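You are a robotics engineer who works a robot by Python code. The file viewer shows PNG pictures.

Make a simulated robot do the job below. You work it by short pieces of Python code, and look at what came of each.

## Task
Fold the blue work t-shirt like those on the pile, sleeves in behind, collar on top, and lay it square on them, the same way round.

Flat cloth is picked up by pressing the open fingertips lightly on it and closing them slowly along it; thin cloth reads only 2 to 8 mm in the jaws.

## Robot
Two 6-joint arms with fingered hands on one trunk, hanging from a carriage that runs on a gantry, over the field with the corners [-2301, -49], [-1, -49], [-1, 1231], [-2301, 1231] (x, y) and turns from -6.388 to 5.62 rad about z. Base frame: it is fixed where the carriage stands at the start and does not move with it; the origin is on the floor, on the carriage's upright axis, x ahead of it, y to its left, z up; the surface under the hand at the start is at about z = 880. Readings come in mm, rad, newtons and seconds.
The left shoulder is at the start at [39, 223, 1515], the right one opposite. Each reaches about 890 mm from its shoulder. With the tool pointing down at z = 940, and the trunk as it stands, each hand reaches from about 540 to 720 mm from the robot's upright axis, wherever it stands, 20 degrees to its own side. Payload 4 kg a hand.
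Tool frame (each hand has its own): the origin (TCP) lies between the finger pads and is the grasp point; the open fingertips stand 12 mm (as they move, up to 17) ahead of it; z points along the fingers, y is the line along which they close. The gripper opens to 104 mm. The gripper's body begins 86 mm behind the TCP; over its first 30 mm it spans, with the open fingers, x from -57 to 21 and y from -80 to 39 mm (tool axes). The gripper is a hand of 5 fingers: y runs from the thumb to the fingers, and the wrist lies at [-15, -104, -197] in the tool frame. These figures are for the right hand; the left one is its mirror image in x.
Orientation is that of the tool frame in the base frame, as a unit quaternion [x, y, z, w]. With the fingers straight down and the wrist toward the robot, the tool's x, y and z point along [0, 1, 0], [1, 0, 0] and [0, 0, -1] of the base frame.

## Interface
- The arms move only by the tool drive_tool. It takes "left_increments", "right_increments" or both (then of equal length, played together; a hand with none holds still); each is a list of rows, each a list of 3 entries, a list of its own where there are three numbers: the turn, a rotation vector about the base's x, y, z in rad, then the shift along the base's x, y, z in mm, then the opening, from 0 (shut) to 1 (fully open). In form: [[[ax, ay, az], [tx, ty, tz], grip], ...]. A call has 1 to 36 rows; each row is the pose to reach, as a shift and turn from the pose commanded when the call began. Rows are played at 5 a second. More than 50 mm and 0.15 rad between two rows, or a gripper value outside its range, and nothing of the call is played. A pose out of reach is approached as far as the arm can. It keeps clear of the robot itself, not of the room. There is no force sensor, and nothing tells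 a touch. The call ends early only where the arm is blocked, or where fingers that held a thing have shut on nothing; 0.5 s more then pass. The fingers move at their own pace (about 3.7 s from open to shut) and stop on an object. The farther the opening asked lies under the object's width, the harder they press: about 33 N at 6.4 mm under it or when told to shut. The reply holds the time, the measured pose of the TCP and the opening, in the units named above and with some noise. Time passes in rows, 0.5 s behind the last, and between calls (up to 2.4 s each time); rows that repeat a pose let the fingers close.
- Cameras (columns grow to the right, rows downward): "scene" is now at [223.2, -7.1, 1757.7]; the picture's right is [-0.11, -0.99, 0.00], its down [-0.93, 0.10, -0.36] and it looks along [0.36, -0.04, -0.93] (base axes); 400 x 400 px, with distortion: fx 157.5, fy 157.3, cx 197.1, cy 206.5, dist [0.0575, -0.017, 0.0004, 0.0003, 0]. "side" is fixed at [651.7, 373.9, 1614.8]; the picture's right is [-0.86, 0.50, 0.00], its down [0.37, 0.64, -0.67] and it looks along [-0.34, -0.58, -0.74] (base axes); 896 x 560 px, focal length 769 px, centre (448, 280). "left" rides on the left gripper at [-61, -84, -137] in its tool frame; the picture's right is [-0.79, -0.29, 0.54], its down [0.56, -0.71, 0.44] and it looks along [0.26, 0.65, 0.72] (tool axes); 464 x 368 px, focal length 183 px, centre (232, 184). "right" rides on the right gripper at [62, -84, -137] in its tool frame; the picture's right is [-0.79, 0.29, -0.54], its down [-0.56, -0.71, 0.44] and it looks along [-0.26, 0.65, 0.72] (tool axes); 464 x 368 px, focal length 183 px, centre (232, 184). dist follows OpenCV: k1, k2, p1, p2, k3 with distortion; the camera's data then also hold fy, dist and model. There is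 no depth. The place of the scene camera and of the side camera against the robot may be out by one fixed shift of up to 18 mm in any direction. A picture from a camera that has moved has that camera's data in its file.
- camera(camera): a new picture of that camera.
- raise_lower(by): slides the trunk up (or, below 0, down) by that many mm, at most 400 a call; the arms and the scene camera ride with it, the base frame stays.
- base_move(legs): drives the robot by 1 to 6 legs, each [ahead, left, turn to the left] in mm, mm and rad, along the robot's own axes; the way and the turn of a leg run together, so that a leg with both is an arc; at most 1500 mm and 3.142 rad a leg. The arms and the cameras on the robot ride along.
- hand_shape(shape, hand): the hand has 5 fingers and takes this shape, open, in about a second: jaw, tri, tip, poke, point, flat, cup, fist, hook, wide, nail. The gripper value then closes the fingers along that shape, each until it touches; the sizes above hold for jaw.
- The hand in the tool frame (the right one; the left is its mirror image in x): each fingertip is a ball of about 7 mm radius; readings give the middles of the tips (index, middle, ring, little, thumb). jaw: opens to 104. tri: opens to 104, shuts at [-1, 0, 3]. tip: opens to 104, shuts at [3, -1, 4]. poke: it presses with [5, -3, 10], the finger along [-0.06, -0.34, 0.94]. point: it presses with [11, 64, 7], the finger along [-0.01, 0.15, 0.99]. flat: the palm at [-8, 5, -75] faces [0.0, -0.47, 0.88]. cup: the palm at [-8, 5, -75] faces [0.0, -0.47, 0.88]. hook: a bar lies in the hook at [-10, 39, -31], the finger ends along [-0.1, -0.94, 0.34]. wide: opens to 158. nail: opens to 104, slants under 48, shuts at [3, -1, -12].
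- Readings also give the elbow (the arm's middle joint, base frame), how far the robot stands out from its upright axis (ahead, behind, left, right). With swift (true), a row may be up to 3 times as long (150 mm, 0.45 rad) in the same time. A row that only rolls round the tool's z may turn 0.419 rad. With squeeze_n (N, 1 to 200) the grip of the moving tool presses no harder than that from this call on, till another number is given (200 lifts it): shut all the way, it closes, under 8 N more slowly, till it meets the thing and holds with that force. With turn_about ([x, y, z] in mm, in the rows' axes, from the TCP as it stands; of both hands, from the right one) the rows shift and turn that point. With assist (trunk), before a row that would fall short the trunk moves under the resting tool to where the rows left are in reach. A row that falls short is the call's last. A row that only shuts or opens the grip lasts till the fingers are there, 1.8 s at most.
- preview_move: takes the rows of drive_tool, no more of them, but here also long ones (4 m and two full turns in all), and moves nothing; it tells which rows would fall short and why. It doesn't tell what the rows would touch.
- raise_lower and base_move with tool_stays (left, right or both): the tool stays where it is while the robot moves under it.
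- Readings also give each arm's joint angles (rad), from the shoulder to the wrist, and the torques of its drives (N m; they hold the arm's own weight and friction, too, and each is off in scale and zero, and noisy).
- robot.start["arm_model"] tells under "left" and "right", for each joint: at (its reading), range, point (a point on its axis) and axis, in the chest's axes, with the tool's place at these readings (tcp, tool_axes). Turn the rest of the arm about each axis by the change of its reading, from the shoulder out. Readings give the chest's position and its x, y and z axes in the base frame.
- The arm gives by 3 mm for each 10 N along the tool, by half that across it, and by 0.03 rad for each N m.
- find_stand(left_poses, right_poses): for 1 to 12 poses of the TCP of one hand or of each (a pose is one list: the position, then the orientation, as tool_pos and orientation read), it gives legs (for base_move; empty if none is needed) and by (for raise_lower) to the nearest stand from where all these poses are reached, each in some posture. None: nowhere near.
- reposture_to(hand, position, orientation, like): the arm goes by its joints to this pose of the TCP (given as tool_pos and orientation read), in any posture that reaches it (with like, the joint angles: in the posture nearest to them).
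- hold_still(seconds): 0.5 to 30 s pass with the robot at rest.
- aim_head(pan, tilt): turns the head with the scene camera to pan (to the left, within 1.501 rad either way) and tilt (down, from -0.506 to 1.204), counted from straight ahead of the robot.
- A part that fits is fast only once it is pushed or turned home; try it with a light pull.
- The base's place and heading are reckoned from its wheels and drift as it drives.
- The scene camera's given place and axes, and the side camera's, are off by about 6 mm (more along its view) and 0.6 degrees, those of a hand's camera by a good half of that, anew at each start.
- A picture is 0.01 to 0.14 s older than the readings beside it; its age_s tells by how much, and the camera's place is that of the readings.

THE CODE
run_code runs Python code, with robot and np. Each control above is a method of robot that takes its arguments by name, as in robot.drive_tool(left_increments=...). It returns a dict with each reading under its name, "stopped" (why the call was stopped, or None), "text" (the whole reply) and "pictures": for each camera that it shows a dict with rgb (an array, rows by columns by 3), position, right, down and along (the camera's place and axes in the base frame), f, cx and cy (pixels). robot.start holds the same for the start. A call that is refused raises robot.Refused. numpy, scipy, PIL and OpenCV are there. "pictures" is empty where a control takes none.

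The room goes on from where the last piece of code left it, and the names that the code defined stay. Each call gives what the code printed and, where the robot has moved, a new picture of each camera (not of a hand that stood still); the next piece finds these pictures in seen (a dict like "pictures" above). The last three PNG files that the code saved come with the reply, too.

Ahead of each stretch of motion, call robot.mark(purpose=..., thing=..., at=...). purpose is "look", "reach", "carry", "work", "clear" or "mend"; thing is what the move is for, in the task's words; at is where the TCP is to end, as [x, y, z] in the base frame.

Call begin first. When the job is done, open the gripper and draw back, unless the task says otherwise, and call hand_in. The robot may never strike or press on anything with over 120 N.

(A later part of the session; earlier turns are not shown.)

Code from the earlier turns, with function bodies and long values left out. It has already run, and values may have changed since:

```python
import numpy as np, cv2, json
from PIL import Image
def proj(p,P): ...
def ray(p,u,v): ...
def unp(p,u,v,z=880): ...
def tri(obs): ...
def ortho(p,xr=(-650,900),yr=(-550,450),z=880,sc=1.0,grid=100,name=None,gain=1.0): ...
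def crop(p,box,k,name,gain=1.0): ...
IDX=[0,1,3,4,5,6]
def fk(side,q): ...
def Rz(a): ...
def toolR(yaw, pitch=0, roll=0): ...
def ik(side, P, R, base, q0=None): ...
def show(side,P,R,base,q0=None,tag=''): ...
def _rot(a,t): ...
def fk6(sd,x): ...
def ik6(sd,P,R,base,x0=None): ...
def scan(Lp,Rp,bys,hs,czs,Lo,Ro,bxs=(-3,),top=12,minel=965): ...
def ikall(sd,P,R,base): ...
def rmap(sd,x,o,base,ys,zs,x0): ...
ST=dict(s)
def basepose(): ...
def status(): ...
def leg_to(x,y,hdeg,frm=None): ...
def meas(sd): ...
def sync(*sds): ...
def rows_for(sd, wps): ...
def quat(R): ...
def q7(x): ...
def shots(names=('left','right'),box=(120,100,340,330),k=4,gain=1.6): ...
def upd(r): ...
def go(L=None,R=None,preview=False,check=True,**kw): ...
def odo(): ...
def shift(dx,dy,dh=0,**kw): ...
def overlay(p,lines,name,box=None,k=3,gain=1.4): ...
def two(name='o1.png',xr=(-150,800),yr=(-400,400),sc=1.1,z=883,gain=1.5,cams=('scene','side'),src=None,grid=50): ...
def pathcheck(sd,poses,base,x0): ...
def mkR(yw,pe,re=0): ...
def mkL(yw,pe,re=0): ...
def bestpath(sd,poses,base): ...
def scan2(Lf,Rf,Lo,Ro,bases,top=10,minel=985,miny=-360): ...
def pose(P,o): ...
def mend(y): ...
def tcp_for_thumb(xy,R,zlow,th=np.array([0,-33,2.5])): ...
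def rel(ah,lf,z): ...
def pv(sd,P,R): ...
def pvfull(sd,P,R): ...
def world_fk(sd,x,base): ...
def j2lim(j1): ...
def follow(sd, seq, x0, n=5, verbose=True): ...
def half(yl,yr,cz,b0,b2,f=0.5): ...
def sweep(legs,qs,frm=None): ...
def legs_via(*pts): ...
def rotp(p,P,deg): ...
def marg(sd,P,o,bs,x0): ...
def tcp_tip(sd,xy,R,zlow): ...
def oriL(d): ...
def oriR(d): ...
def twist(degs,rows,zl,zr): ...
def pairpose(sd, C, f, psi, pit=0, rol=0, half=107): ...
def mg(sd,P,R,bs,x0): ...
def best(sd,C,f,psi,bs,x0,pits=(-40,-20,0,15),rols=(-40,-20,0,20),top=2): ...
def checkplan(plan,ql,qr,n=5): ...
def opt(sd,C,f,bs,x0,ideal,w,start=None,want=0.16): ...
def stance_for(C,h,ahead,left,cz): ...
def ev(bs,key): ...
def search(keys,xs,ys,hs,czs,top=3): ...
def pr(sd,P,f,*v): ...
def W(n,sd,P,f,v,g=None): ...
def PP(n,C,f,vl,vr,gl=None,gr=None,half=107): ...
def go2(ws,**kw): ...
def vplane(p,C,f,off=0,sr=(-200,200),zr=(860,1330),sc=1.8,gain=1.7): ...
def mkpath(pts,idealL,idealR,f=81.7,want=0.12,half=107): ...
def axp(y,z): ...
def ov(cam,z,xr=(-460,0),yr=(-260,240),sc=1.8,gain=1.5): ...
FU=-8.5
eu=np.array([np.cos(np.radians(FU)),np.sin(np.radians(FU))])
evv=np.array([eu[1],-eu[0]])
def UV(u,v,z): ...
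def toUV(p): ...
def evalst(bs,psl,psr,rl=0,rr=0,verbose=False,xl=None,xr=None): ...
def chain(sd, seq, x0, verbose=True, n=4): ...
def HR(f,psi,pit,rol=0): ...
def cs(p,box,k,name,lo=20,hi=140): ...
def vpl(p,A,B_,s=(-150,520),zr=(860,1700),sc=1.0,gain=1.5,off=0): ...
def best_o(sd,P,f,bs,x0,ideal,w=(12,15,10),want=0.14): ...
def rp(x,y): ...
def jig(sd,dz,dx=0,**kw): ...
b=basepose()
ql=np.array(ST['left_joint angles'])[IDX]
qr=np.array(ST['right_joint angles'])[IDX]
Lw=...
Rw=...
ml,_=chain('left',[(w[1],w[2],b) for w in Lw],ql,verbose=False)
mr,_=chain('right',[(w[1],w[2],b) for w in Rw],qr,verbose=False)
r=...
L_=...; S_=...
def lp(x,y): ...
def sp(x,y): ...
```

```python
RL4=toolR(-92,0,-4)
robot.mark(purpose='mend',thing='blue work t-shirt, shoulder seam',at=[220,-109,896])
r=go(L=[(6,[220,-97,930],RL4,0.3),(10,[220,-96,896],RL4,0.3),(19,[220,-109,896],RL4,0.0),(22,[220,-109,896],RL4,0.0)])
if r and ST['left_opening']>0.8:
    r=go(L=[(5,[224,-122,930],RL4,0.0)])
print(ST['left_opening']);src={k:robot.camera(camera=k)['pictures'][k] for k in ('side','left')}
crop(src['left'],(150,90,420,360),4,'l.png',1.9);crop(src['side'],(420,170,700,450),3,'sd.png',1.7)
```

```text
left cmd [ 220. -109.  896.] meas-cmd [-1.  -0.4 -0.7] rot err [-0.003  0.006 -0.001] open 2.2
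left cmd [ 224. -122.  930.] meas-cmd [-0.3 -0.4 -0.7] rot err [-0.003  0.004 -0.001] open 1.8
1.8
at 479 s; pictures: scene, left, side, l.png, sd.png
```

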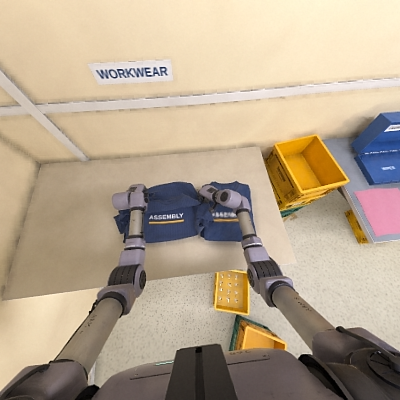

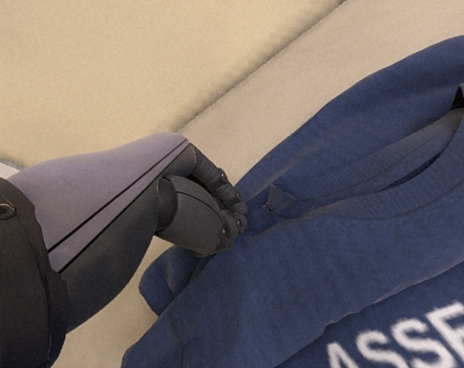

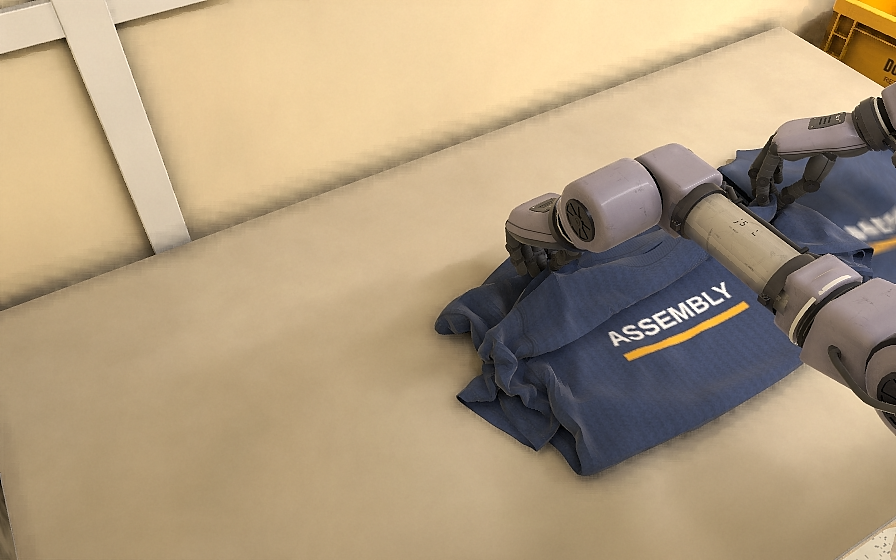

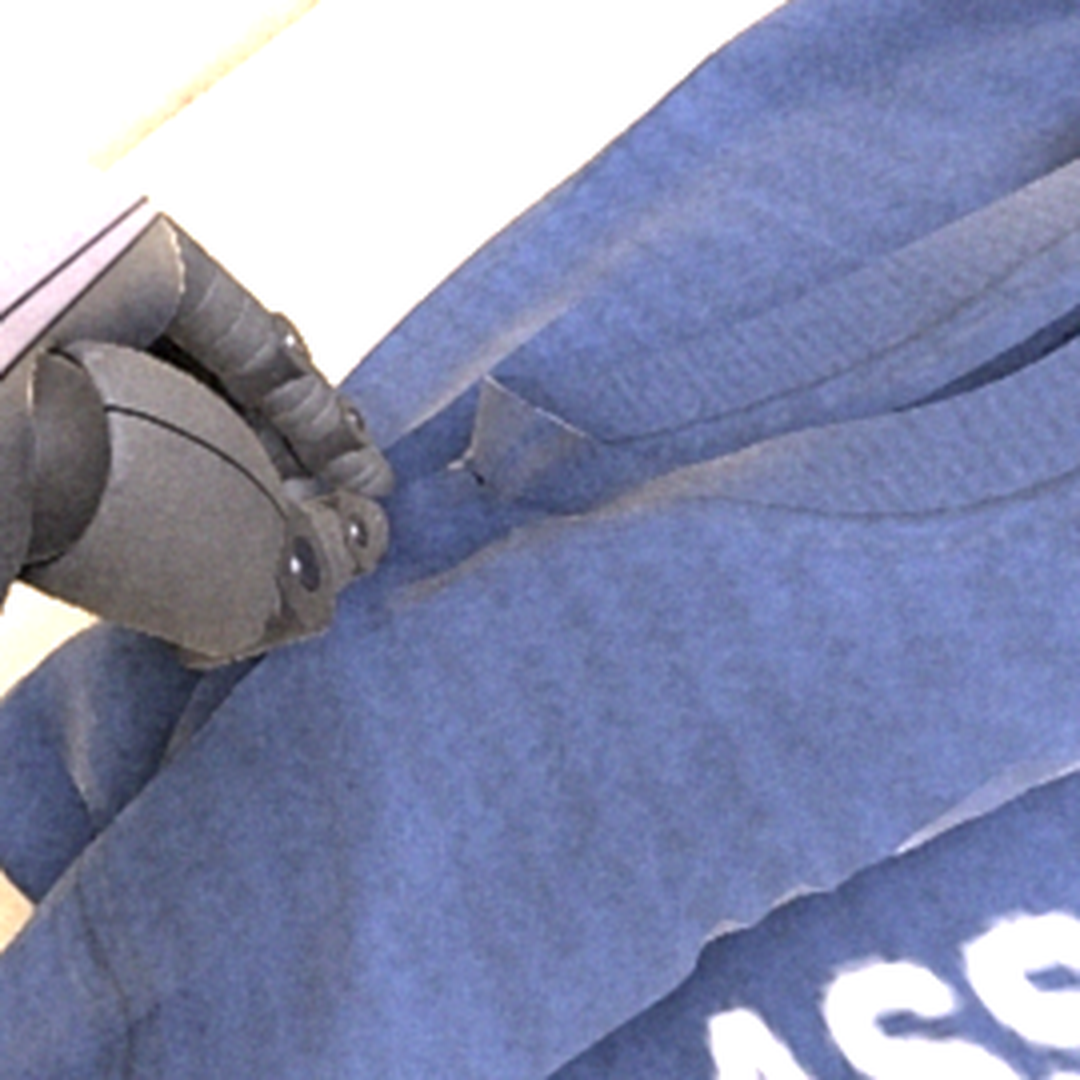

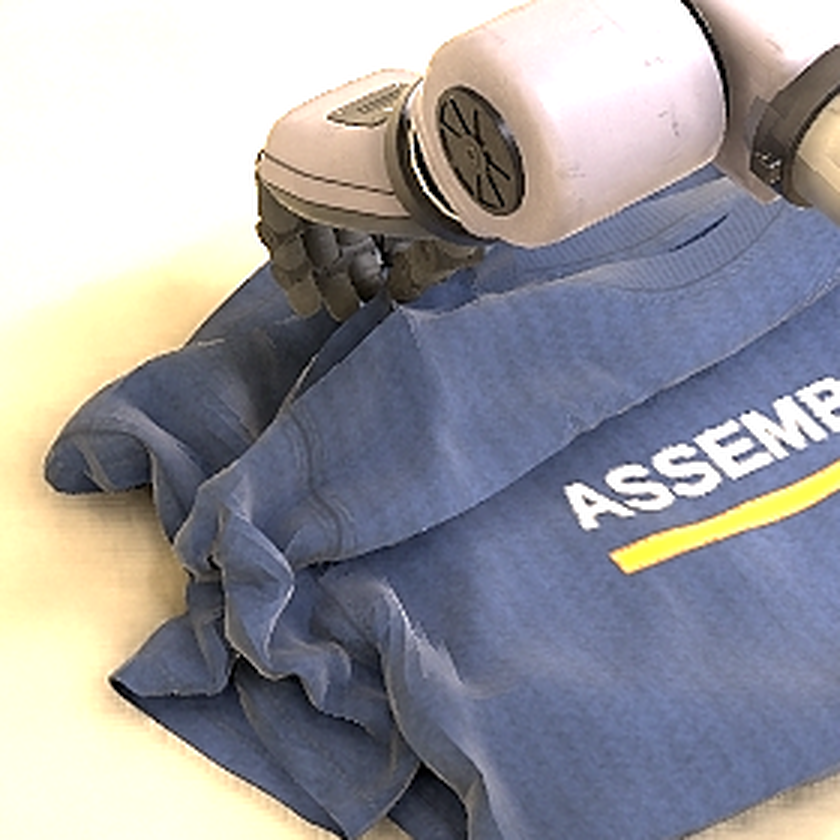

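```python
robot.mark(purpose='work',thing='blue work t-shirt, shoulders',at=[244,-170,905])
RL5=toolR(-92,-5,-4);RR5=HR(-90,33,2,10)
Lw=[(7,[242,-172,925],RL5,0.0),(10,[244,-170,903],RL5,0.0),(16,[244,-180,905],RL5,0.32),(18,[244,-180,925],RL5,0.4),(25,[250,-120,1040],RL5,0.5)]
Rw=[(7,[-82,-128,945],RR5,0.0),(10,[-82,-130,932],RR5,0.0),(16,[-78,-138,934],RR5,0.32),(18,[-78,-138,954],RR5,0.4),(25,[-70,-90,1060],RR5,0.5)]
r=go(L=Lw,R=Rw)
if r:
    status();src={k:robot.camera(camera=k)['pictures'][k] for k in ('scene','side','left','right')}
    two('o1.png',xr=(-250,450),yr=(-330,300),sc=1.3,z=892,src=src)
    crop(src['side'],(400,130,896,520),2,'sd.png',1.7)
```

```text
PREVIEW: ['left hand would fall short: row 12, 13, 14, 15, 16, 17 (row 12: the arm is stretched; short by 4.0 mm and 0.0 rad; another posture of the arm reaches the last pose; with assist the robot looks for a place from which the rows are in reach)']
at 479 s; pictures: scene, side
```

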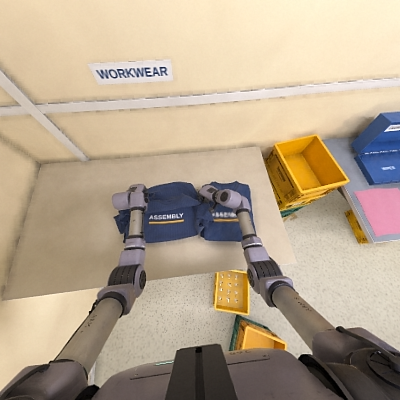

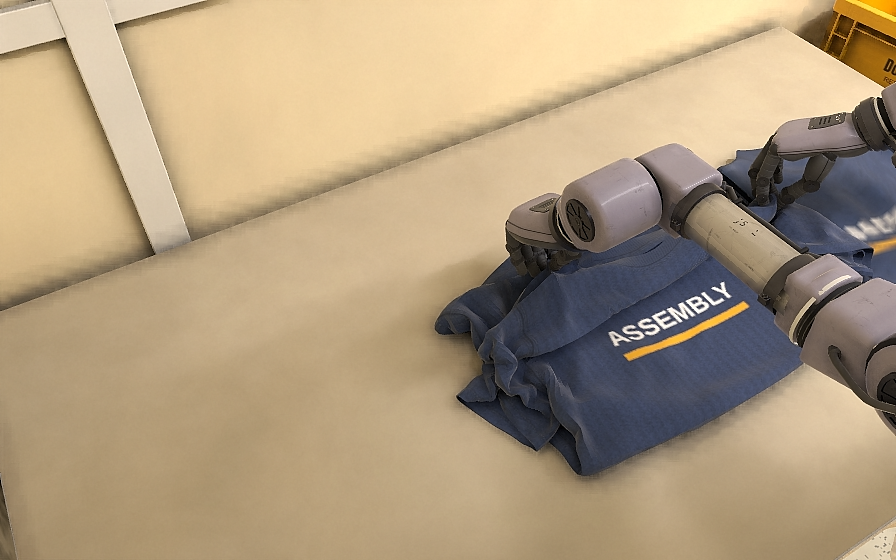

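```python
robot.mark(purpose='work',thing='blue work t-shirt, shoulders',at=[244,-170,905])
upd(robot.base_move(legs=[[48,0,0]]));sync();status()
Lw=[(4,[242,-172,918],RL5,0.0),(6,[244,-170,903],RL5,0.0),(12,[244,-180,905],RL5,0.32),(14,[244,-180,925],RL5,0.4),(21,[250,-130,1040],RL5,0.5)]
Rw=[(4,[-82,-128,938],RR5,0.0),(6,[-82,-130,932],RR5,0.0),(12,[-78,-138,934],RR5,0.32),(14,[-78,-138,954],RR5,0.4),(21,[-70,-110,1060],RR5,0.5)]
r=go(L=Lw,R=Rw)
if r:
    status();src={k:robot.camera(camera=k)['pictures'][k] for k in ('scene','side','left','right')}
    two('o1.png',xr=(-250,450),yr=(-330,300),sc=1.3,z=892,src=src)
    crop(src['side'],(400,130,896,520),2,'sd.png',1.7)
```

```text
left [223.4, -169.5, 929.1] open 1.8 q [ 0.417 -0.037  1.087  0.059 -0.859 -0.03 ] elbow [201.0, 241.0, 1180.0] tq [15.7  -1.36  9.11 -0.92  0.78 -0.02]
right [-83.2, -109.2, 936.2] open 1.6 q [ 0.305  0.009  1.091 -2.491  0.901  2.328] elbow [-235.0, 277.0, 1164.0] tq [19.33 -1.12  5.84  1.58 -0.34 -0.05]
base [-7.9, 448.0, -1.57] chest [-8.6, 448.9, 1482.5] t 480.8
left cmd [ 250. -130. 1040.] meas-cmd [0.4 0.7 0. ] rot err [-0.002 -0.    -0.   ] open 50.9
right cmd [ -70. -110. 1060.] meas-cmd [0.4 0.1 0. ] rot err [ 0.004 -0.002 -0.001] open 51.1
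left [250.4, -129.3, 1040.0] open 50.9 q [ 0.36   0.019  1.562  0.098 -1.361 -0.009] elbow [220.0, 259.0, 1171.0] tq [14.34 -0.58  9.17 -0.68  0.62 -0.06]
right [-69.6, -109.9, 1060.0] open 51.1 q [ 0.311 -0.016  1.506 -2.648  1.223  2.587] elbow [-227.0, 275.0, 1164.0] tq [18.89 -2.22  6.1   1.64 -0.46 -0.07]
base [-7.9, 447.9, -1.57] chest [-8.5, 448.9, 1482.5] t 486.3
at 486 s; pictures: scene, right, left, side, o1.png, sd.png
```

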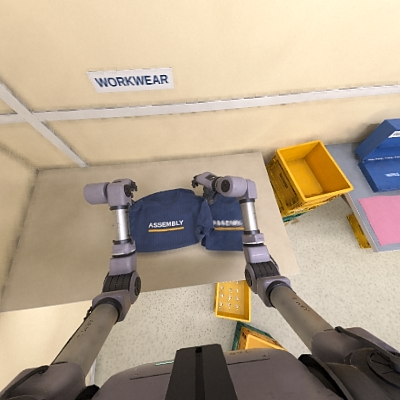

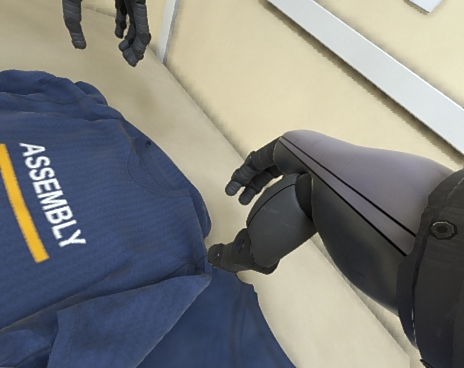

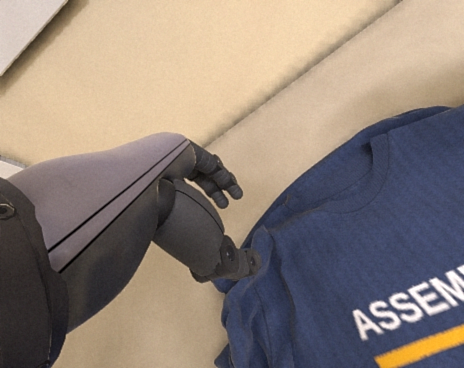

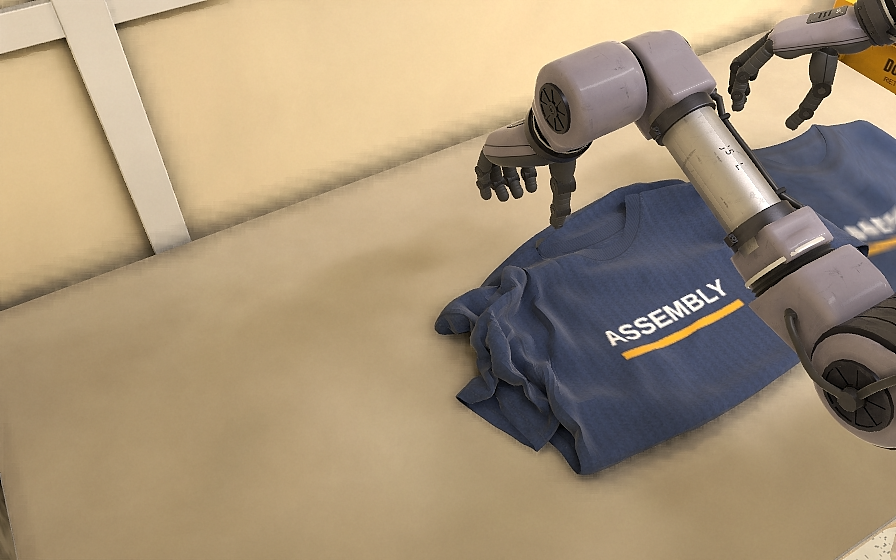

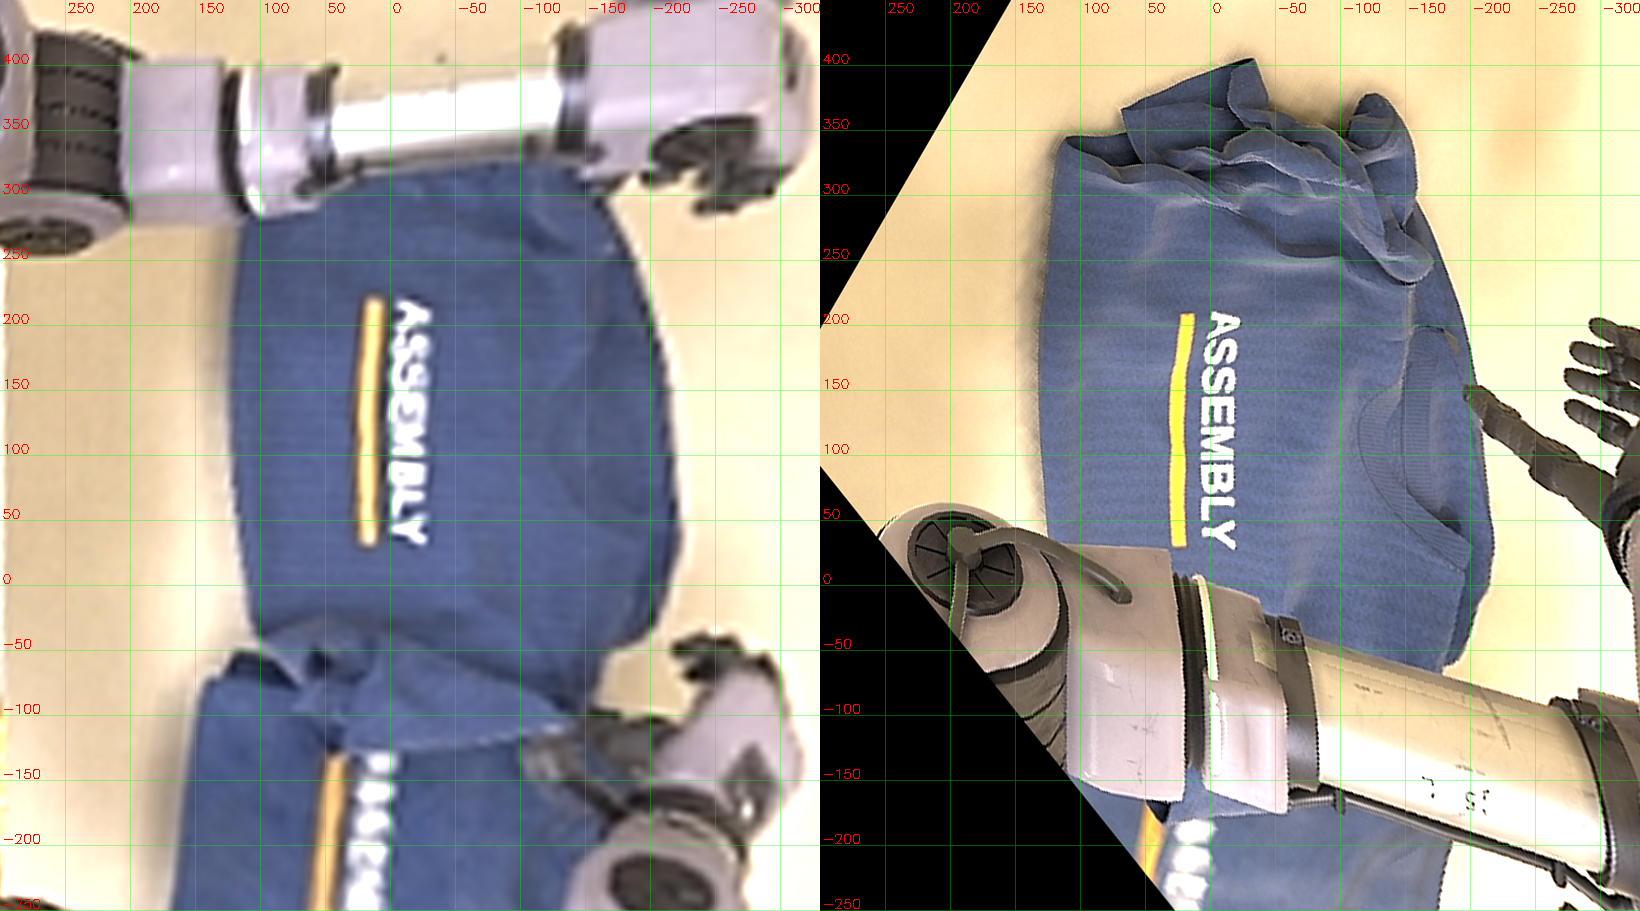

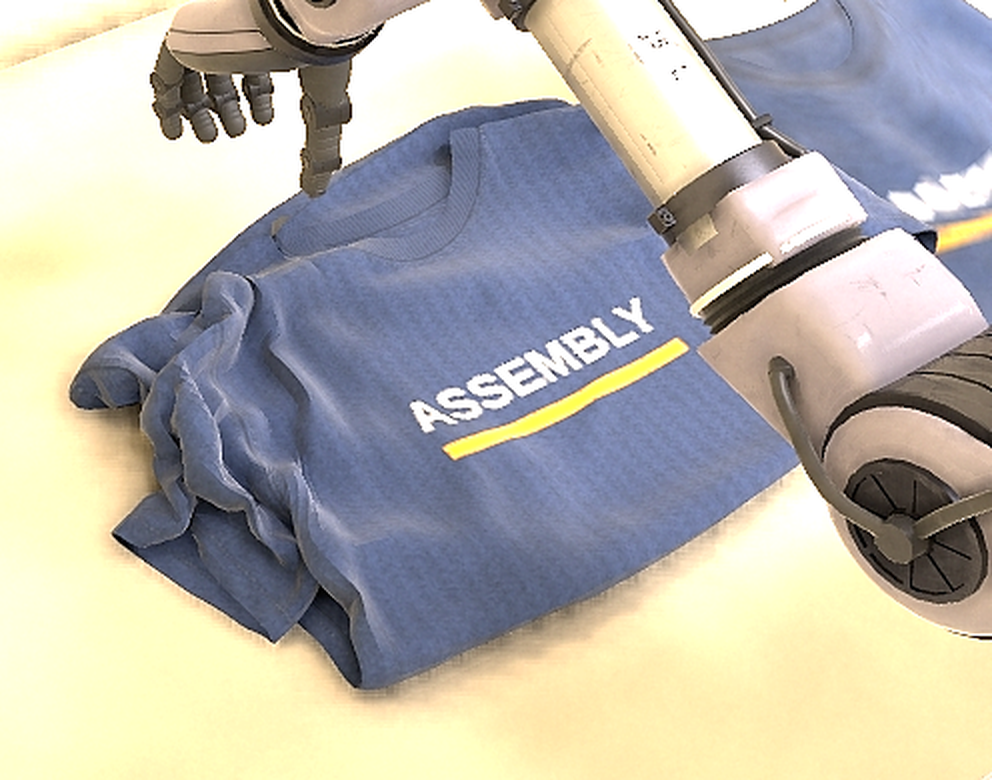

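```python
for c in ['scene','side','left','right']:
    r=robot.camera(camera=c); src[c]=r['pictures'][c]
status()
from PIL import Image
Image.fromarray(src['side']['rgb']).save('side.png')
Image.fromarray(src['scene']['rgb']).resize((800,800),Image.LANCZOS).save('scene.png')
```

```text
left [250.4, -129.3, 1040.0] open 50.9 q [ 0.36   0.019  1.562  0.098 -1.361 -0.009] elbow [220.0, 259.0, 1171.0] tq [14.34 -0.58  9.17 -0.68  0.62 -0.06]
right [-69.6, -109.9, 1060.0] open 51.1 q [ 0.311 -0.016  1.506 -2.648  1.223  2.587] elbow [-227.0, 275.0, 1164.0] tq [18.89 -2.22  6.1   1.64 -0.46 -0.07]
base [-7.9, 447.9, -1.57] chest [-8.5, 448.9, 1482.5] t 486.3
at 486 s; pictures: side.png, scene.png
```

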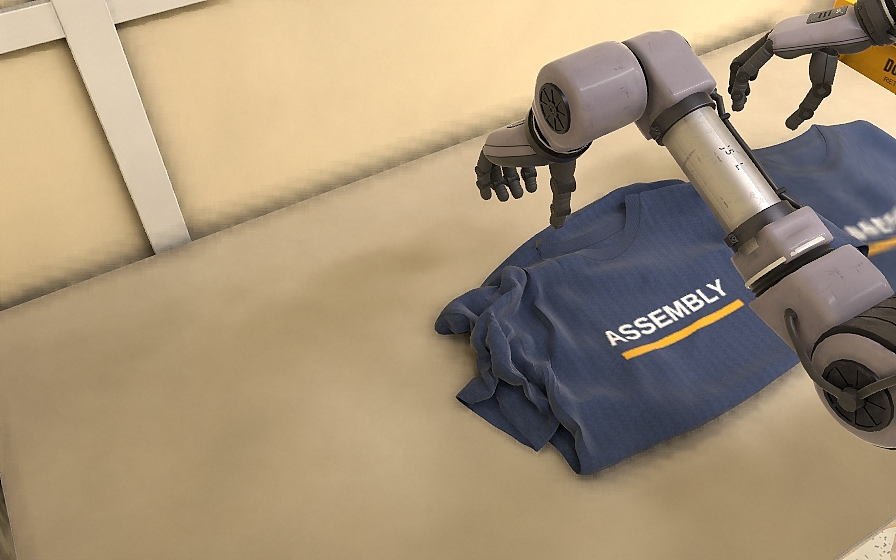

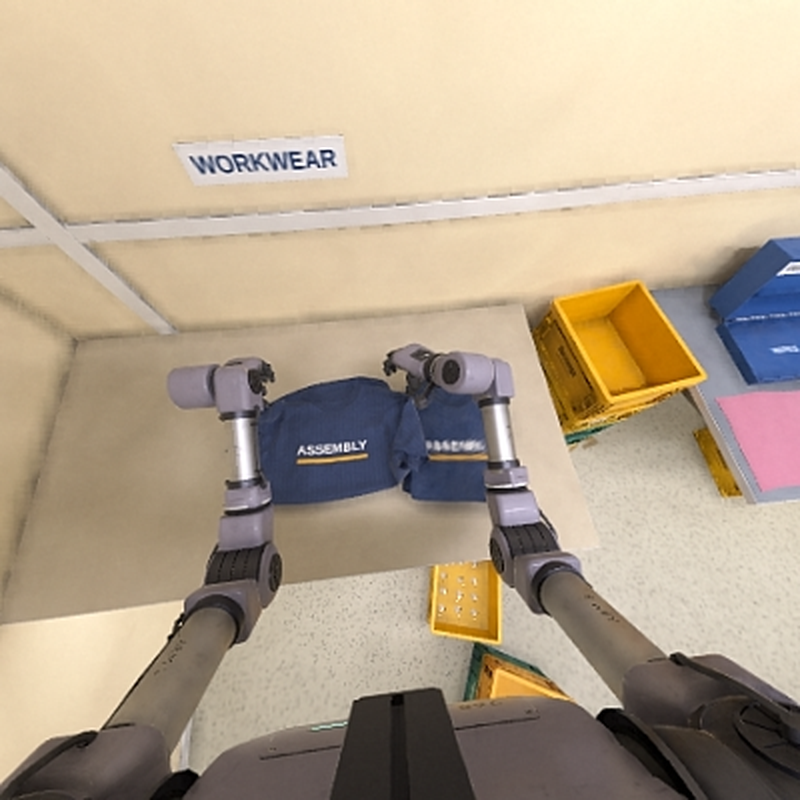

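```python
two('o1.png',xr=(-420,450),yr=(-300,250),sc=1.15,z=895,src=src)
cs(src['side'],(420,150,760,490),3,'c1.png',10,150)
Image.fromarray(np.hstack([src['left']['rgb'],src['right']['rgb']])).resize((1856,736),Image.LANCZOS).save('h.png')
print(robot.start['arm_model'])
```

```text
{'left': {'at': [0.31608, -0.15149, 0.0, 1.26798, -0.17733, -0.94283, 0.05603], 'range': [[-1.15192, 2.96706], [-0.40143, 2.56563], [0.0, 0.0], [0.03491, 2.51327], [-2.86234, 2.86234], [-2.00713, 2.00713], [-3.00197, 3.00197]], 'point': [[40.0, 152.4, 0.0], [40.0, 223.0, 0.0], [71.7, 207.4, -97.0], [174.5, 171.0, -313.9], [273.5, 162.2, -342.2], [486.1, 215.2, -336.7], [519.2, 215.2, -380.6]], 'axis': [[0.0, -1.0, 0.0], [0.9505, 0.0, 0.3108], [0.0, 0.0, 0.0], [-0.0469, -0.9885, 0.1435], [-0.9989, 0.045, -0.0165], [-0.0445, -0.9985, -0.0333], [-0.6013, 0.0001, 0.799]], 'slides': [False, False, False, False, False, False, False], 'tcp': [590.4, 200.2, -534.0], 'tool_axes': [[-0.0002, 1.0, -0.0003], [1.0, 0.0002, -0.0006], [-0.0006, -0.0003, -1.0]]}, 'right': {'at': [0.17401, 0.46286, 0.0, 1.84691, -2.72359, 1.34931, -3.00982], 'range': [[-1.15192, 2.96706], [-0.40143, 2.56563], [0.0, 0.0], [0.03491, 2.51327], [-2.86234, 2.86234], [-2.00713, 2.00713], [-3.00197, 3.00197]], 'point': [[40.0, -152.3, 0.0], [40.0, -223.0, 0.0], [56.0, -269.1, -91.0], [123.1, -376.7, -298.0], [225.2, -377.6, -282.0], [409.2, -290.0, -201.4], [442.3, -290.1, -245.3]], 'axis': [[0.0, -1.0, 0.0], [-0.9849, 0.0, -0.1732], [0.0, 0.0, 0.0], [-0.0773, -0.8947, 0.4398], [0.9053, 0.1218, 0.4069], [-0.0989, 0.9921, -0.0769], [0.6019, -0.0019, -0.7986]], 'slides': [False, False, False, False, False, False, False], 'tcp': [513.8, -275.2, -398.6], 'tool_axes': [[0.006, 1.0, 0.0022], [1.0, -0.006, 0.0001], [0.0001, 0.0022, -1.0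]]}}
at 486 s; pictures: o1.png, c1.png, h.png
```

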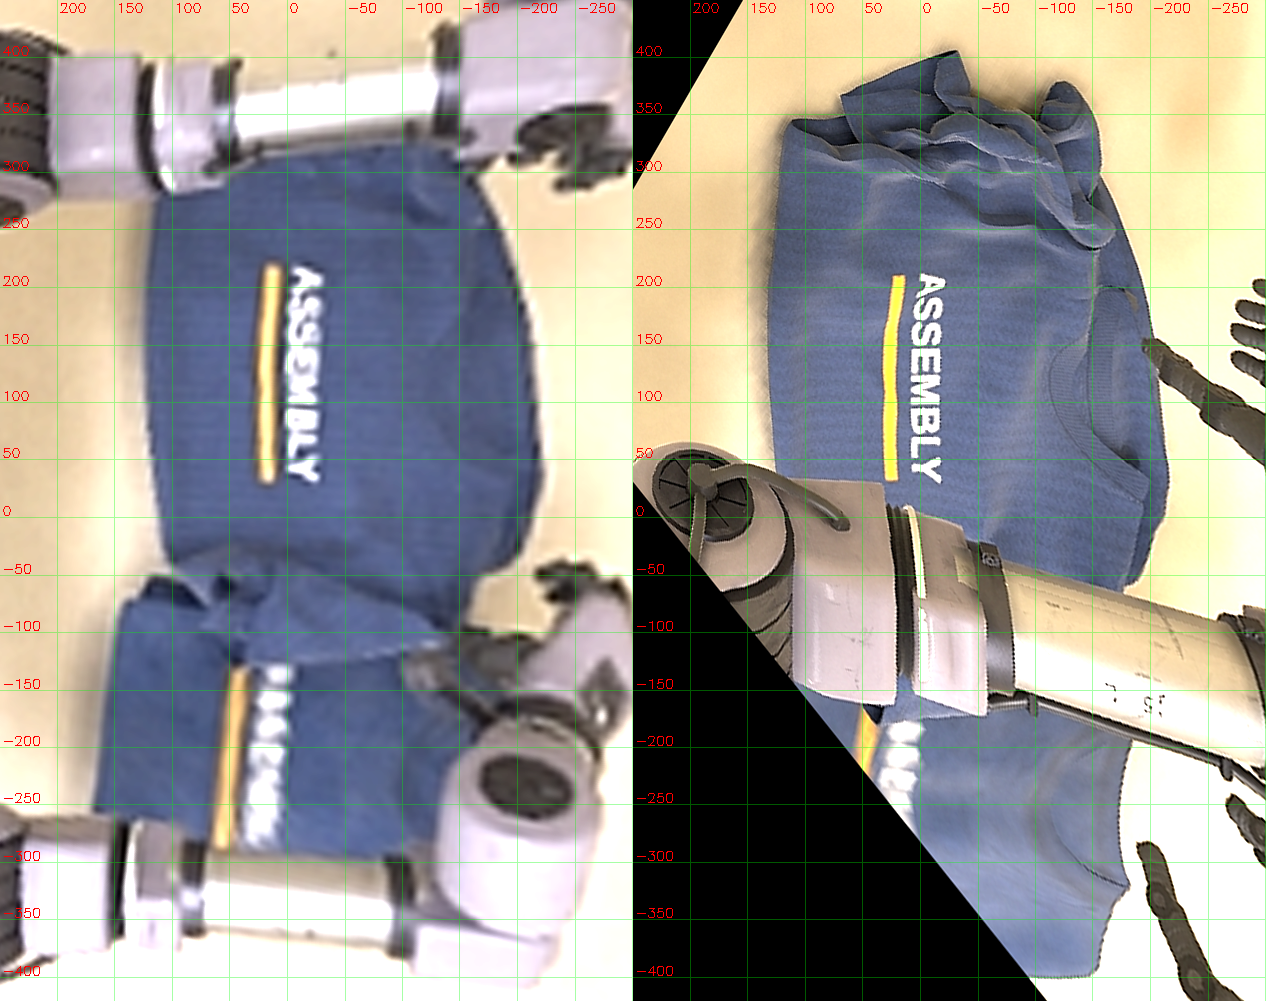

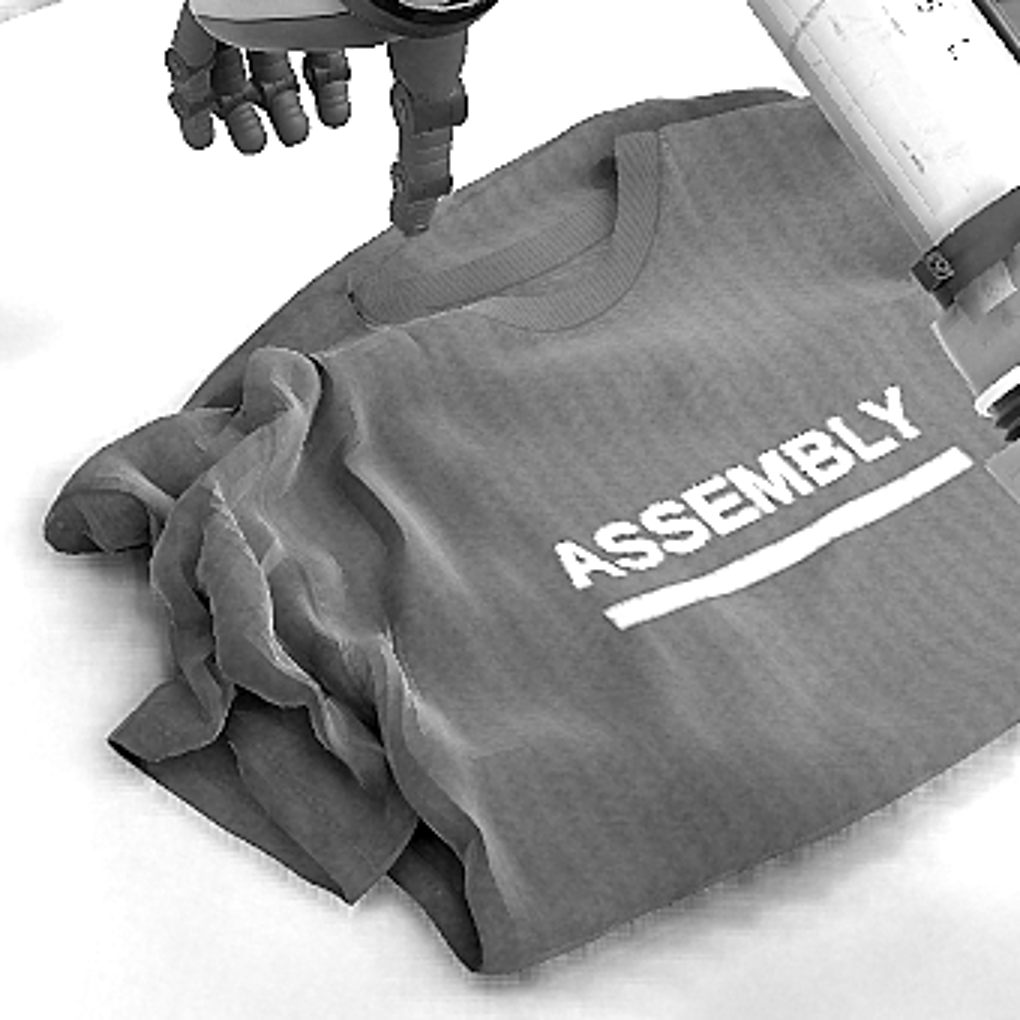

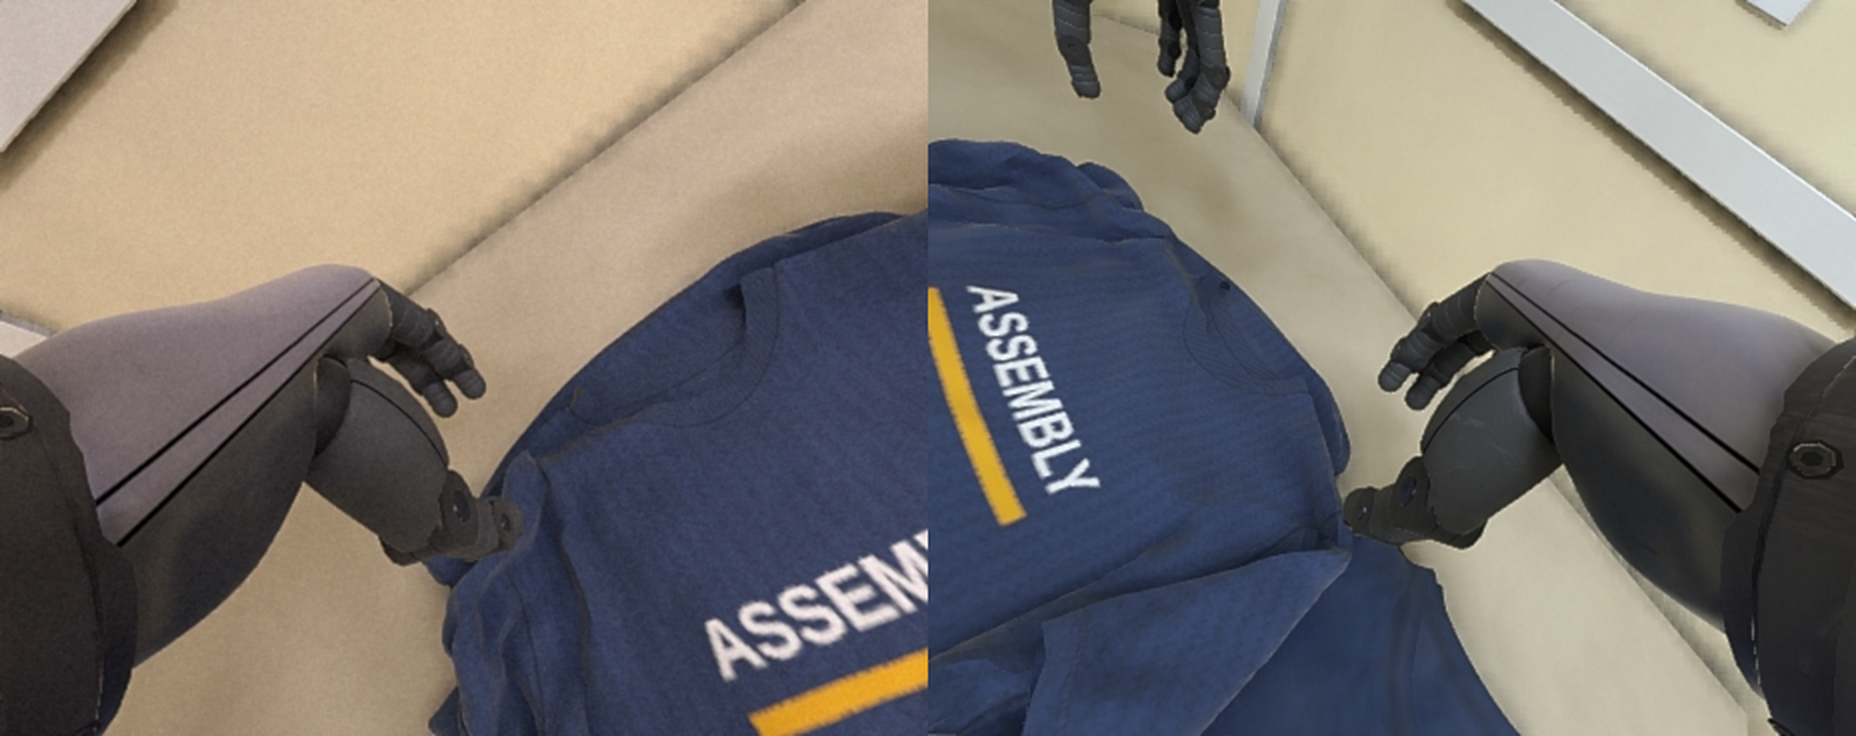

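```python
ql0=np.array([0.36,0.019,1.562,0.098,-1.361,-0.009]);qr0=np.array([0.311,-0.016,1.506,-2.648,1.223,2.587])
PLp=[247,112,890];PRp=[232,-150,890]
for bs in [(-330,30,-5,1460),(-300,30,-5,1460),(-360,20,-3,1450),(-280,0,-3,1460),(-300,100,-12,1460),(-260,200,-22,1460)]:
    print(bs)
    for sd,P,R in (('left',PLp,HR(-3,-90,0,-6)),('right',PRp,HR(-3,90,0,6))):
        for x,m,W in ikall(sd,P,R,bs):
            print('  ',sd[0],'m %.2f'%min(m,2*(x[1]-j2lim(x[0]))),x.round(2),'elb',W[2].round(),'miny',W[2:,1].min().round())
print(eu,evv,FU)
print([k for k in ST.keys()] if isinstance(ST,dict) else ST)
```

```text
(-330, 30, -5, 1460)
   l m 0.19 [ 0.78 -0.02  0.49  0.77 -1.32 -1.74] elb [  -8.  220. 1237.] miny 198.0
(-300, 30, -5, 1460)
   l m 0.38 [ 0.57 -0.03  0.88  0.73 -1.45 -1.62] elb [ -32.  222. 1186.] miny 198.0
   l m 0.20 [ 0.61  0.12  0.5  -2.25  1.29  1.2 ] elb [ -16.  269. 1198.] miny 198.0
   r m 0.38 [ 0.66 -0.02  0.71  0.74 -1.44 -1.72] elb [ -44. -210. 1208.] miny -275.0
   r m -0.03 [ 0.74  0.12  0.27 -2.26  1.27  1.06] elb [ -31. -257. 1228.] miny -275.0
(-360, 20, -3, 1450)
(-280, 0, -3, 1460)
   l m 0.39 [ 0.51 -0.01  0.98  0.74 -1.51 -1.62] elb [ -36.  207. 1174.] miny 198.0
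   l m 0.31 [ 0.55  0.14  0.61 -2.25  1.36  1.2 ] elb [ -23.  257. 1185.] miny 198.0
   r m 0.36 [ 0.5  -0.04  0.99  0.72 -1.5  -1.61] elb [ -60. -221. 1173.] miny -275.0
   r m 0.33 [ 0.54  0.11  0.63 -2.27  1.35  1.23] elb [ -53. -273. 1182.] miny -288.0
(-300, 100, -12, 1460)
   l m 0.37 [ 0.47 -0.03  1.04  0.72 -1.41 -1.49] elb [ -38.  260. 1168.] miny 198.0
   l m 0.38 [ 0.51  0.12  0.68 -2.24  1.26  1.35] elb [ -17.  308. 1176.] miny 198.0
(-260, 200, -22, 1460)
   l m 0.22 [ 0.28 -0.09  1.31  0.63 -1.35 -1.29] elb [ -34.  317. 1139.] miny 198.0
   l m 0.50 [ 0.31  0.1   0.99 -2.26  1.19  1.59] elb [  -4.  372. 1143.] miny 198.0
[ 0.98901586 -0.14780941] [-0.14780941 -0.98901586] -8.5
['stopped', 'text', 't', 'left_tool_pos', 'left_orientation', 'left_opening', 'left_shape', 'left_fingertips', 'left_joint angles', 'left_joint torques', 'left_elbow', 'right_tool_pos', 'right_orientation', 'right_opening', 'right_shape', 'right_fingertips', 'right_joint angles', 'right_joint torques', 'right_elbow', 'trunk travel left (down, up)', 'robot x, y, heading', 'stands out', 'chest position', 'chest axes', 'head pan, tilt', 'pictures', 'arm_model', "left joints allow a turn about the tool's z of", "right joints allow a turn about the tool's z of", 'right hand out of reach, approached as far as the arm can', 'cut short', 'stopped in row 19 (right hand)', 'stopped in row 29 (right hand)']
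at 486 s; pictures: none, as the robot has not moved
```

```python
LU=np.array([0.51,-0.01,0.98,0.74,-1.51,-1.62]);LF=np.array([0.55,0.14,0.61,-2.25,1.36,1.2])
RU=np.array([0.5,-0.04,0.99,0.72,-1.5,-1.61]);RF=np.array([0.54,0.11,0.63,-2.27,1.35,1.23])
def tab(sd,x0,lat,pit,psi=90,rol=0):
    s=1 if sd=='left' else -1
    print(sd,'pit',pit,'psi',psi,'rol',rol,'lat',lat,'ahead ->',list(range(300,701,50)))
    for dz in (-50,-120,-200,-300,-400,-500,-570):
        row=[]
        for ah in range(300,701,50):
            m,x,W=mg(sd,[ah,s*lat,1500+dz],HR(0,-s*psi,pit,-s*rol),(0,0,0,1500),x0)
            row.append('%5.2f'%m if m>-0.3 else '   - ')
        print('  %4d'%dz,' '.join(row))
for pit in (0,30):
    tab('left',LU,130,pit);tab('right',RF,130,pit)
```

```text
left pit 0 psi 90 rol 0 lat 130 ahead -> [300, 350, 400, 450, 500, 550, 600, 650, 700]
   -50    -     -     -     -     -     -     -     -     - 
  -120    -     -     -     -     -     -     -     -     - 
  -200    -     -     -     -     -     -     -   0.01    - 
  -300    -     -     -     -     -     -   0.01  0.17    - 
  -400    -     -     -     -   0.02  0.10  0.22  0.28    - 
  -500  0.03  0.09  0.14  0.18  0.25  0.33  0.34    -     - 
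  -570  0.11  0.15  0.18  0.21  0.29  0.34    -     -     - 
right pit 0 psi 90 rol 0 lat 130 ahead -> [300, 350, 400, 450, 500, 550, 600, 650, 700]
   -50    -     -     -     -     -     -     -   0.05    - 
  -120    -     -     -     -     -     -     -   0.08    - 
  -200    -     -     -     -     -     -   0.01  0.16    - 
  -300    -     -     -     -   0.02  0.08  0.17  0.29    - 
  -400  0.20  0.17  0.16  0.17  0.21  0.27  0.37 -0.24    - 
  -500  0.40  0.38  0.37  0.39  0.43  0.46  0.03    -     - 
  -570  0.54  0.52  0.51  0.49  0.48  0.14    -     -     - 
left pit 30 psi 90 rol 0 lat 130 ahead -> [300, 350, 400, 450, 500, 550, 600, 650, 700]
   -50    -     -     -     -     -     -     -     -   0.12
  -120    -     -     -     -     -     -     -   0.05  0.19
  -200    -     -     -     -     -     -   0.05  0.16  0.29
  -300    -     -     -  -0.11  0.00  0.15  0.25  0.30  0.32
  -400    -  -0.21 -0.10 -0.00  0.07  0.13  0.24  0.31  0.33
  -500 -0.04  0.01  0.06  0.11  0.15  0.19  0.26  0.33  0.28
  -570  0.09  0.11  0.14  0.17  0.20  0.23  0.32  0.35    - 
right pit 30 psi 90 rol 0 lat 130 ahead -> [300, 350, 400, 450, 500, 550, 600, 650, 700]
   -50    -     -     -     -     -     -   0.06  0.16  0.28
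  -120    -     -     -     -   0.02  0.08  0.15  0.23  0.34
  -200    -   0.06  0.15  0.15  0.18  0.22  0.27  0.35  0.45
  -300  0.00  0.14  0.29  0.39  0.39  0.42  0.46  0.50  0.49
  -400  0.22  0.34  0.47  0.58  0.56  0.54  0.53  0.52  0.45
  -500  0.52  0.62  0.59  0.57  0.55  0.53  0.51  0.44    - 
  -570  0.57  0.56  0.55  0.53  0.52  0.50  0.43 -0.16    -
at 486 s; pictures: none, as the robot has not moved
```

```python
S1=(-280,5,-3)
for pts in ([S1],[(-170,250,-45),S1]):
    lg=legs_via(*pts);print(np.round(lg,2).tolist(),sweep(lg,{'left':ql0,'right':qr0}))
B1=(-280,5,-3,1460);B2=(-280,5,-3,1610)
bd=UV(-705,25,0);B3=(bd[0],bd[1],-8.5,1610);B4=(bd[0],bd[1],-8.5,1480)
for sd,x0,s in (('left',LF,1),('right',RF,-1)):
    P0=np.array(PLp if s>0 else PRp,float)
    seq=[(P0+[0,0,100],HR(-3,-s*90,10,-s*6),B1),(P0,HR(-3,-s*90,10,-s*6),B1),(P0+[20,0,200],HR(-3,-s*90,25,-s*10),B1),(P0+[70,0,380],HR(-3,-s*90,30,-s*10),B1),(P0+[70,0,530],HR(-3,-s*90,30,-s*10),B2)]
    chain(sd,seq,x0)
    seq=[(UV(u,25-s*130,z),HR(-8.5,-s*90,p,-s*10),bs) for u,z,p,bs in ((-100,1420,30,B3),(-352,1200,30,B3),(-352,1200,30,B4),(-200,1100,25,B4),(-100,925,12,B4))]
    chain(sd,seq,x0)
print(ST['left_fingertips'],ST['head pan, tilt'],ST['stands out'])
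```

```text
[[147.52, -553.95, 1.52]] [(-280, 5, np.float64(-3.0), 'miny', -288, 'maxx', 440)]
[[123.87, -231.43, 0.78], [-0.86, -274.67, 0.73]] [(-170, 250, np.float64(-45.0), 'miny', -268, 'maxx', 505), (-280, 5, np.float64(-3.0), 'miny', -288, 'maxx', 505)]
l [247. 112. 990.] [-280.    5.   -3. 1460.] m 0.52 [ 0.37  0.17  1.22 -2.22  1.49  1.44] elb [ -75.  276. 1155.] miny 199
l [247. 112. 890.] [-280.    5.   -3. 1460.] m 0.54 [ 0.4   0.14  0.84 -2.2   1.27  1.16] elb [ -65.  264. 1158.] miny 199
l [ 267.  112. 1090.] [-280.    5.   -3. 1460.] m 0.56 [ 0.33  0.23  1.52 -2.09  1.42  1.5 ] elb [ -86.  298. 1153.] miny 209
l [ 317.  112. 1270.] [-280.    5.   -3. 1460.] m 0.38 [ 0.69  0.25  1.57 -2.1   1.62  1.75] elb [  10.  298. 1221.] miny 209
l [ 317.  112. 1420.] [-280.    5.   -3. 1610.] m 0.38 [ 0.69  0.25  1.57 -2.1   1.62  1.75] elb [  10.  298. 1371.] miny 209
l [ -83.  119. 1420.] [-701.   79.   -8. 1610.] m 0.39 [ 0.72  0.22  1.51 -2.13  1.62  1.72] elb [-377.  331. 1376.] miny 221
l [-333.  156. 1200.] [-701.   79.   -8. 1610.] m 0.45 [-0.3   0.38  2.05 -2.    1.13  1.49] elb [-674.  429. 1295.] miny 258
l [-333.  156. 1200.] [-701.   79.   -8. 1480.] m 0.18 [-0.07  0.57  2.33 -1.95  1.3   1.97] elb [-591.  476. 1189.] miny 258
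l [-182.  133. 1100.] [-701.   79.   -8. 1480.] m 0.34 [ 0.23  0.24  1.64 -2.09  1.41  1.53] elb [-513.  360. 1161.] miny 235
l [-83. 119. 925.] [-701.   79.   -8. 1480.] m -0.87 [ 0.91  0.11  0.03 -2.03  1.05  0.73] elb [-338.  288. 1294.] miny 213
r [ 232. -150.  990.] [-280.    5.   -3. 1460.] m 0.52 [ 0.37  0.16  1.23 -2.23  1.49  1.45] elb [-105. -282. 1153.] miny -296
r [ 232. -150.  890.] [-280.    5.   -3. 1460.] m 0.53 [ 0.4   0.13  0.85 -2.21  1.27  1.17] elb [ -95. -271. 1157.] miny -286
r [ 252. -150. 1090.] [-280.    5.   -3. 1460.] m 0.55 [ 0.33  0.21  1.53 -2.11  1.43  1.51] elb [-118. -300. 1152.] miny -312
r [ 302. -150. 1270.] [-280.    5.   -3. 1460.] m 0.38 [ 0.68  0.21  1.58 -2.13  1.63  1.76] elb [ -20. -305. 1218.] miny -316
r [ 302. -150. 1420.] [-280.    5.   -3. 1610.] m 0.38 [ 0.68  0.21  1.58 -2.13  1.63  1.76] elb [ -20. -305. 1368.] miny -316
r [-122. -139. 1420.] [-701.   79.   -8. 1610.] m 0.39 [ 0.72  0.22  1.51 -2.13  1.62  1.72] elb [-464. -256. 1376.] miny -278
r [-371. -101. 1200.] [-701.   79.   -8. 1610.] m 0.45 [-0.3   0.38  2.05 -2.    1.13  1.49] elb [-778. -263. 1295.] miny -270
r [-371. -101. 1200.] [-701.   79.   -8. 1480.] m 0.18 [-0.07  0.57  2.33 -1.95  1.3   1.97] elb [-712. -333. 1189.] miny -332
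r [-221. -124. 1100.] [-701.   79.   -8. 1480.] m 0.34 [ 0.23  0.24  1.64 -2.09  1.41  1.53] elb [-604. -244. 1161.] miny -265
r [-122. -139.  925.] [-701.   79.   -8. 1480.] m -0.87 [ 0.91  0.11  0.03 -2.03  1.05  0.73] elb [-414. -226. 1294.] miny -271
[[-8.6, 32.4, 4.0], [9.6, 33.3, 3.9], [28.8, 32.6, 0.3], [50.7, 33.0, -11.7], [-0.1, -33.3, 2.5]] [-0.112, 1.201] [650.0, 90.0, 330.0, 280.0]
at 486 s; pictures: none, as the robot has not moved
```

```python
B1=(-280,5,-3,1482)
for sd,x0,s in (('left',LF,1),('right',RF,-1)):
    P0=np.array(PLp if s>0 else PRp,float)
    chain(sd,[(P0,HR(-3,-s*90,10,-s*6),B1)],x0)
robot.mark(purpose='reach',thing='blue work t-shirt',at=[240,-20,1040])
r=upd(robot.base_move(legs=legs_via(S1)));print(r['stopped']);sync();status()
```

```text
l [247. 112. 890.] [-280.    5.   -3. 1482.] m 0.42 [ 0.43  0.13  0.72 -2.18  1.21  1.09] elb [ -57.  260. 1184.] miny 199
r [ 232. -150.  890.] [-280.    5.   -3. 1482.] m 0.44 [ 0.42  0.12  0.74 -2.19  1.21  1.1 ] elb [ -87. -269. 1183.] miny -284
!! cut short: leg 1
None
left [309.6, 235.1, 1039.4] open 51.1 q [ 0.361  0.019  1.559  0.098 -1.361 -0.009] elbow [-80.0, 227.0, 1171.0] tq [14.66 -1.16  9.   -0.83  0.67 -0.04]
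right [272.5, -83.5, 1059.6] open 51.1 q [ 0.311 -0.014  1.504 -2.646  1.223  2.585] elbow [-121.0, -219.0, 1164.0] tq [18.4  -1.3   5.57  1.79 -0.69 -0.02]
base [-284.1, 8.2, -0.059] chest [-282.1, 8.5, 1482.5] t 490.4
at 490 s; pictures: scene, right, left, side
```

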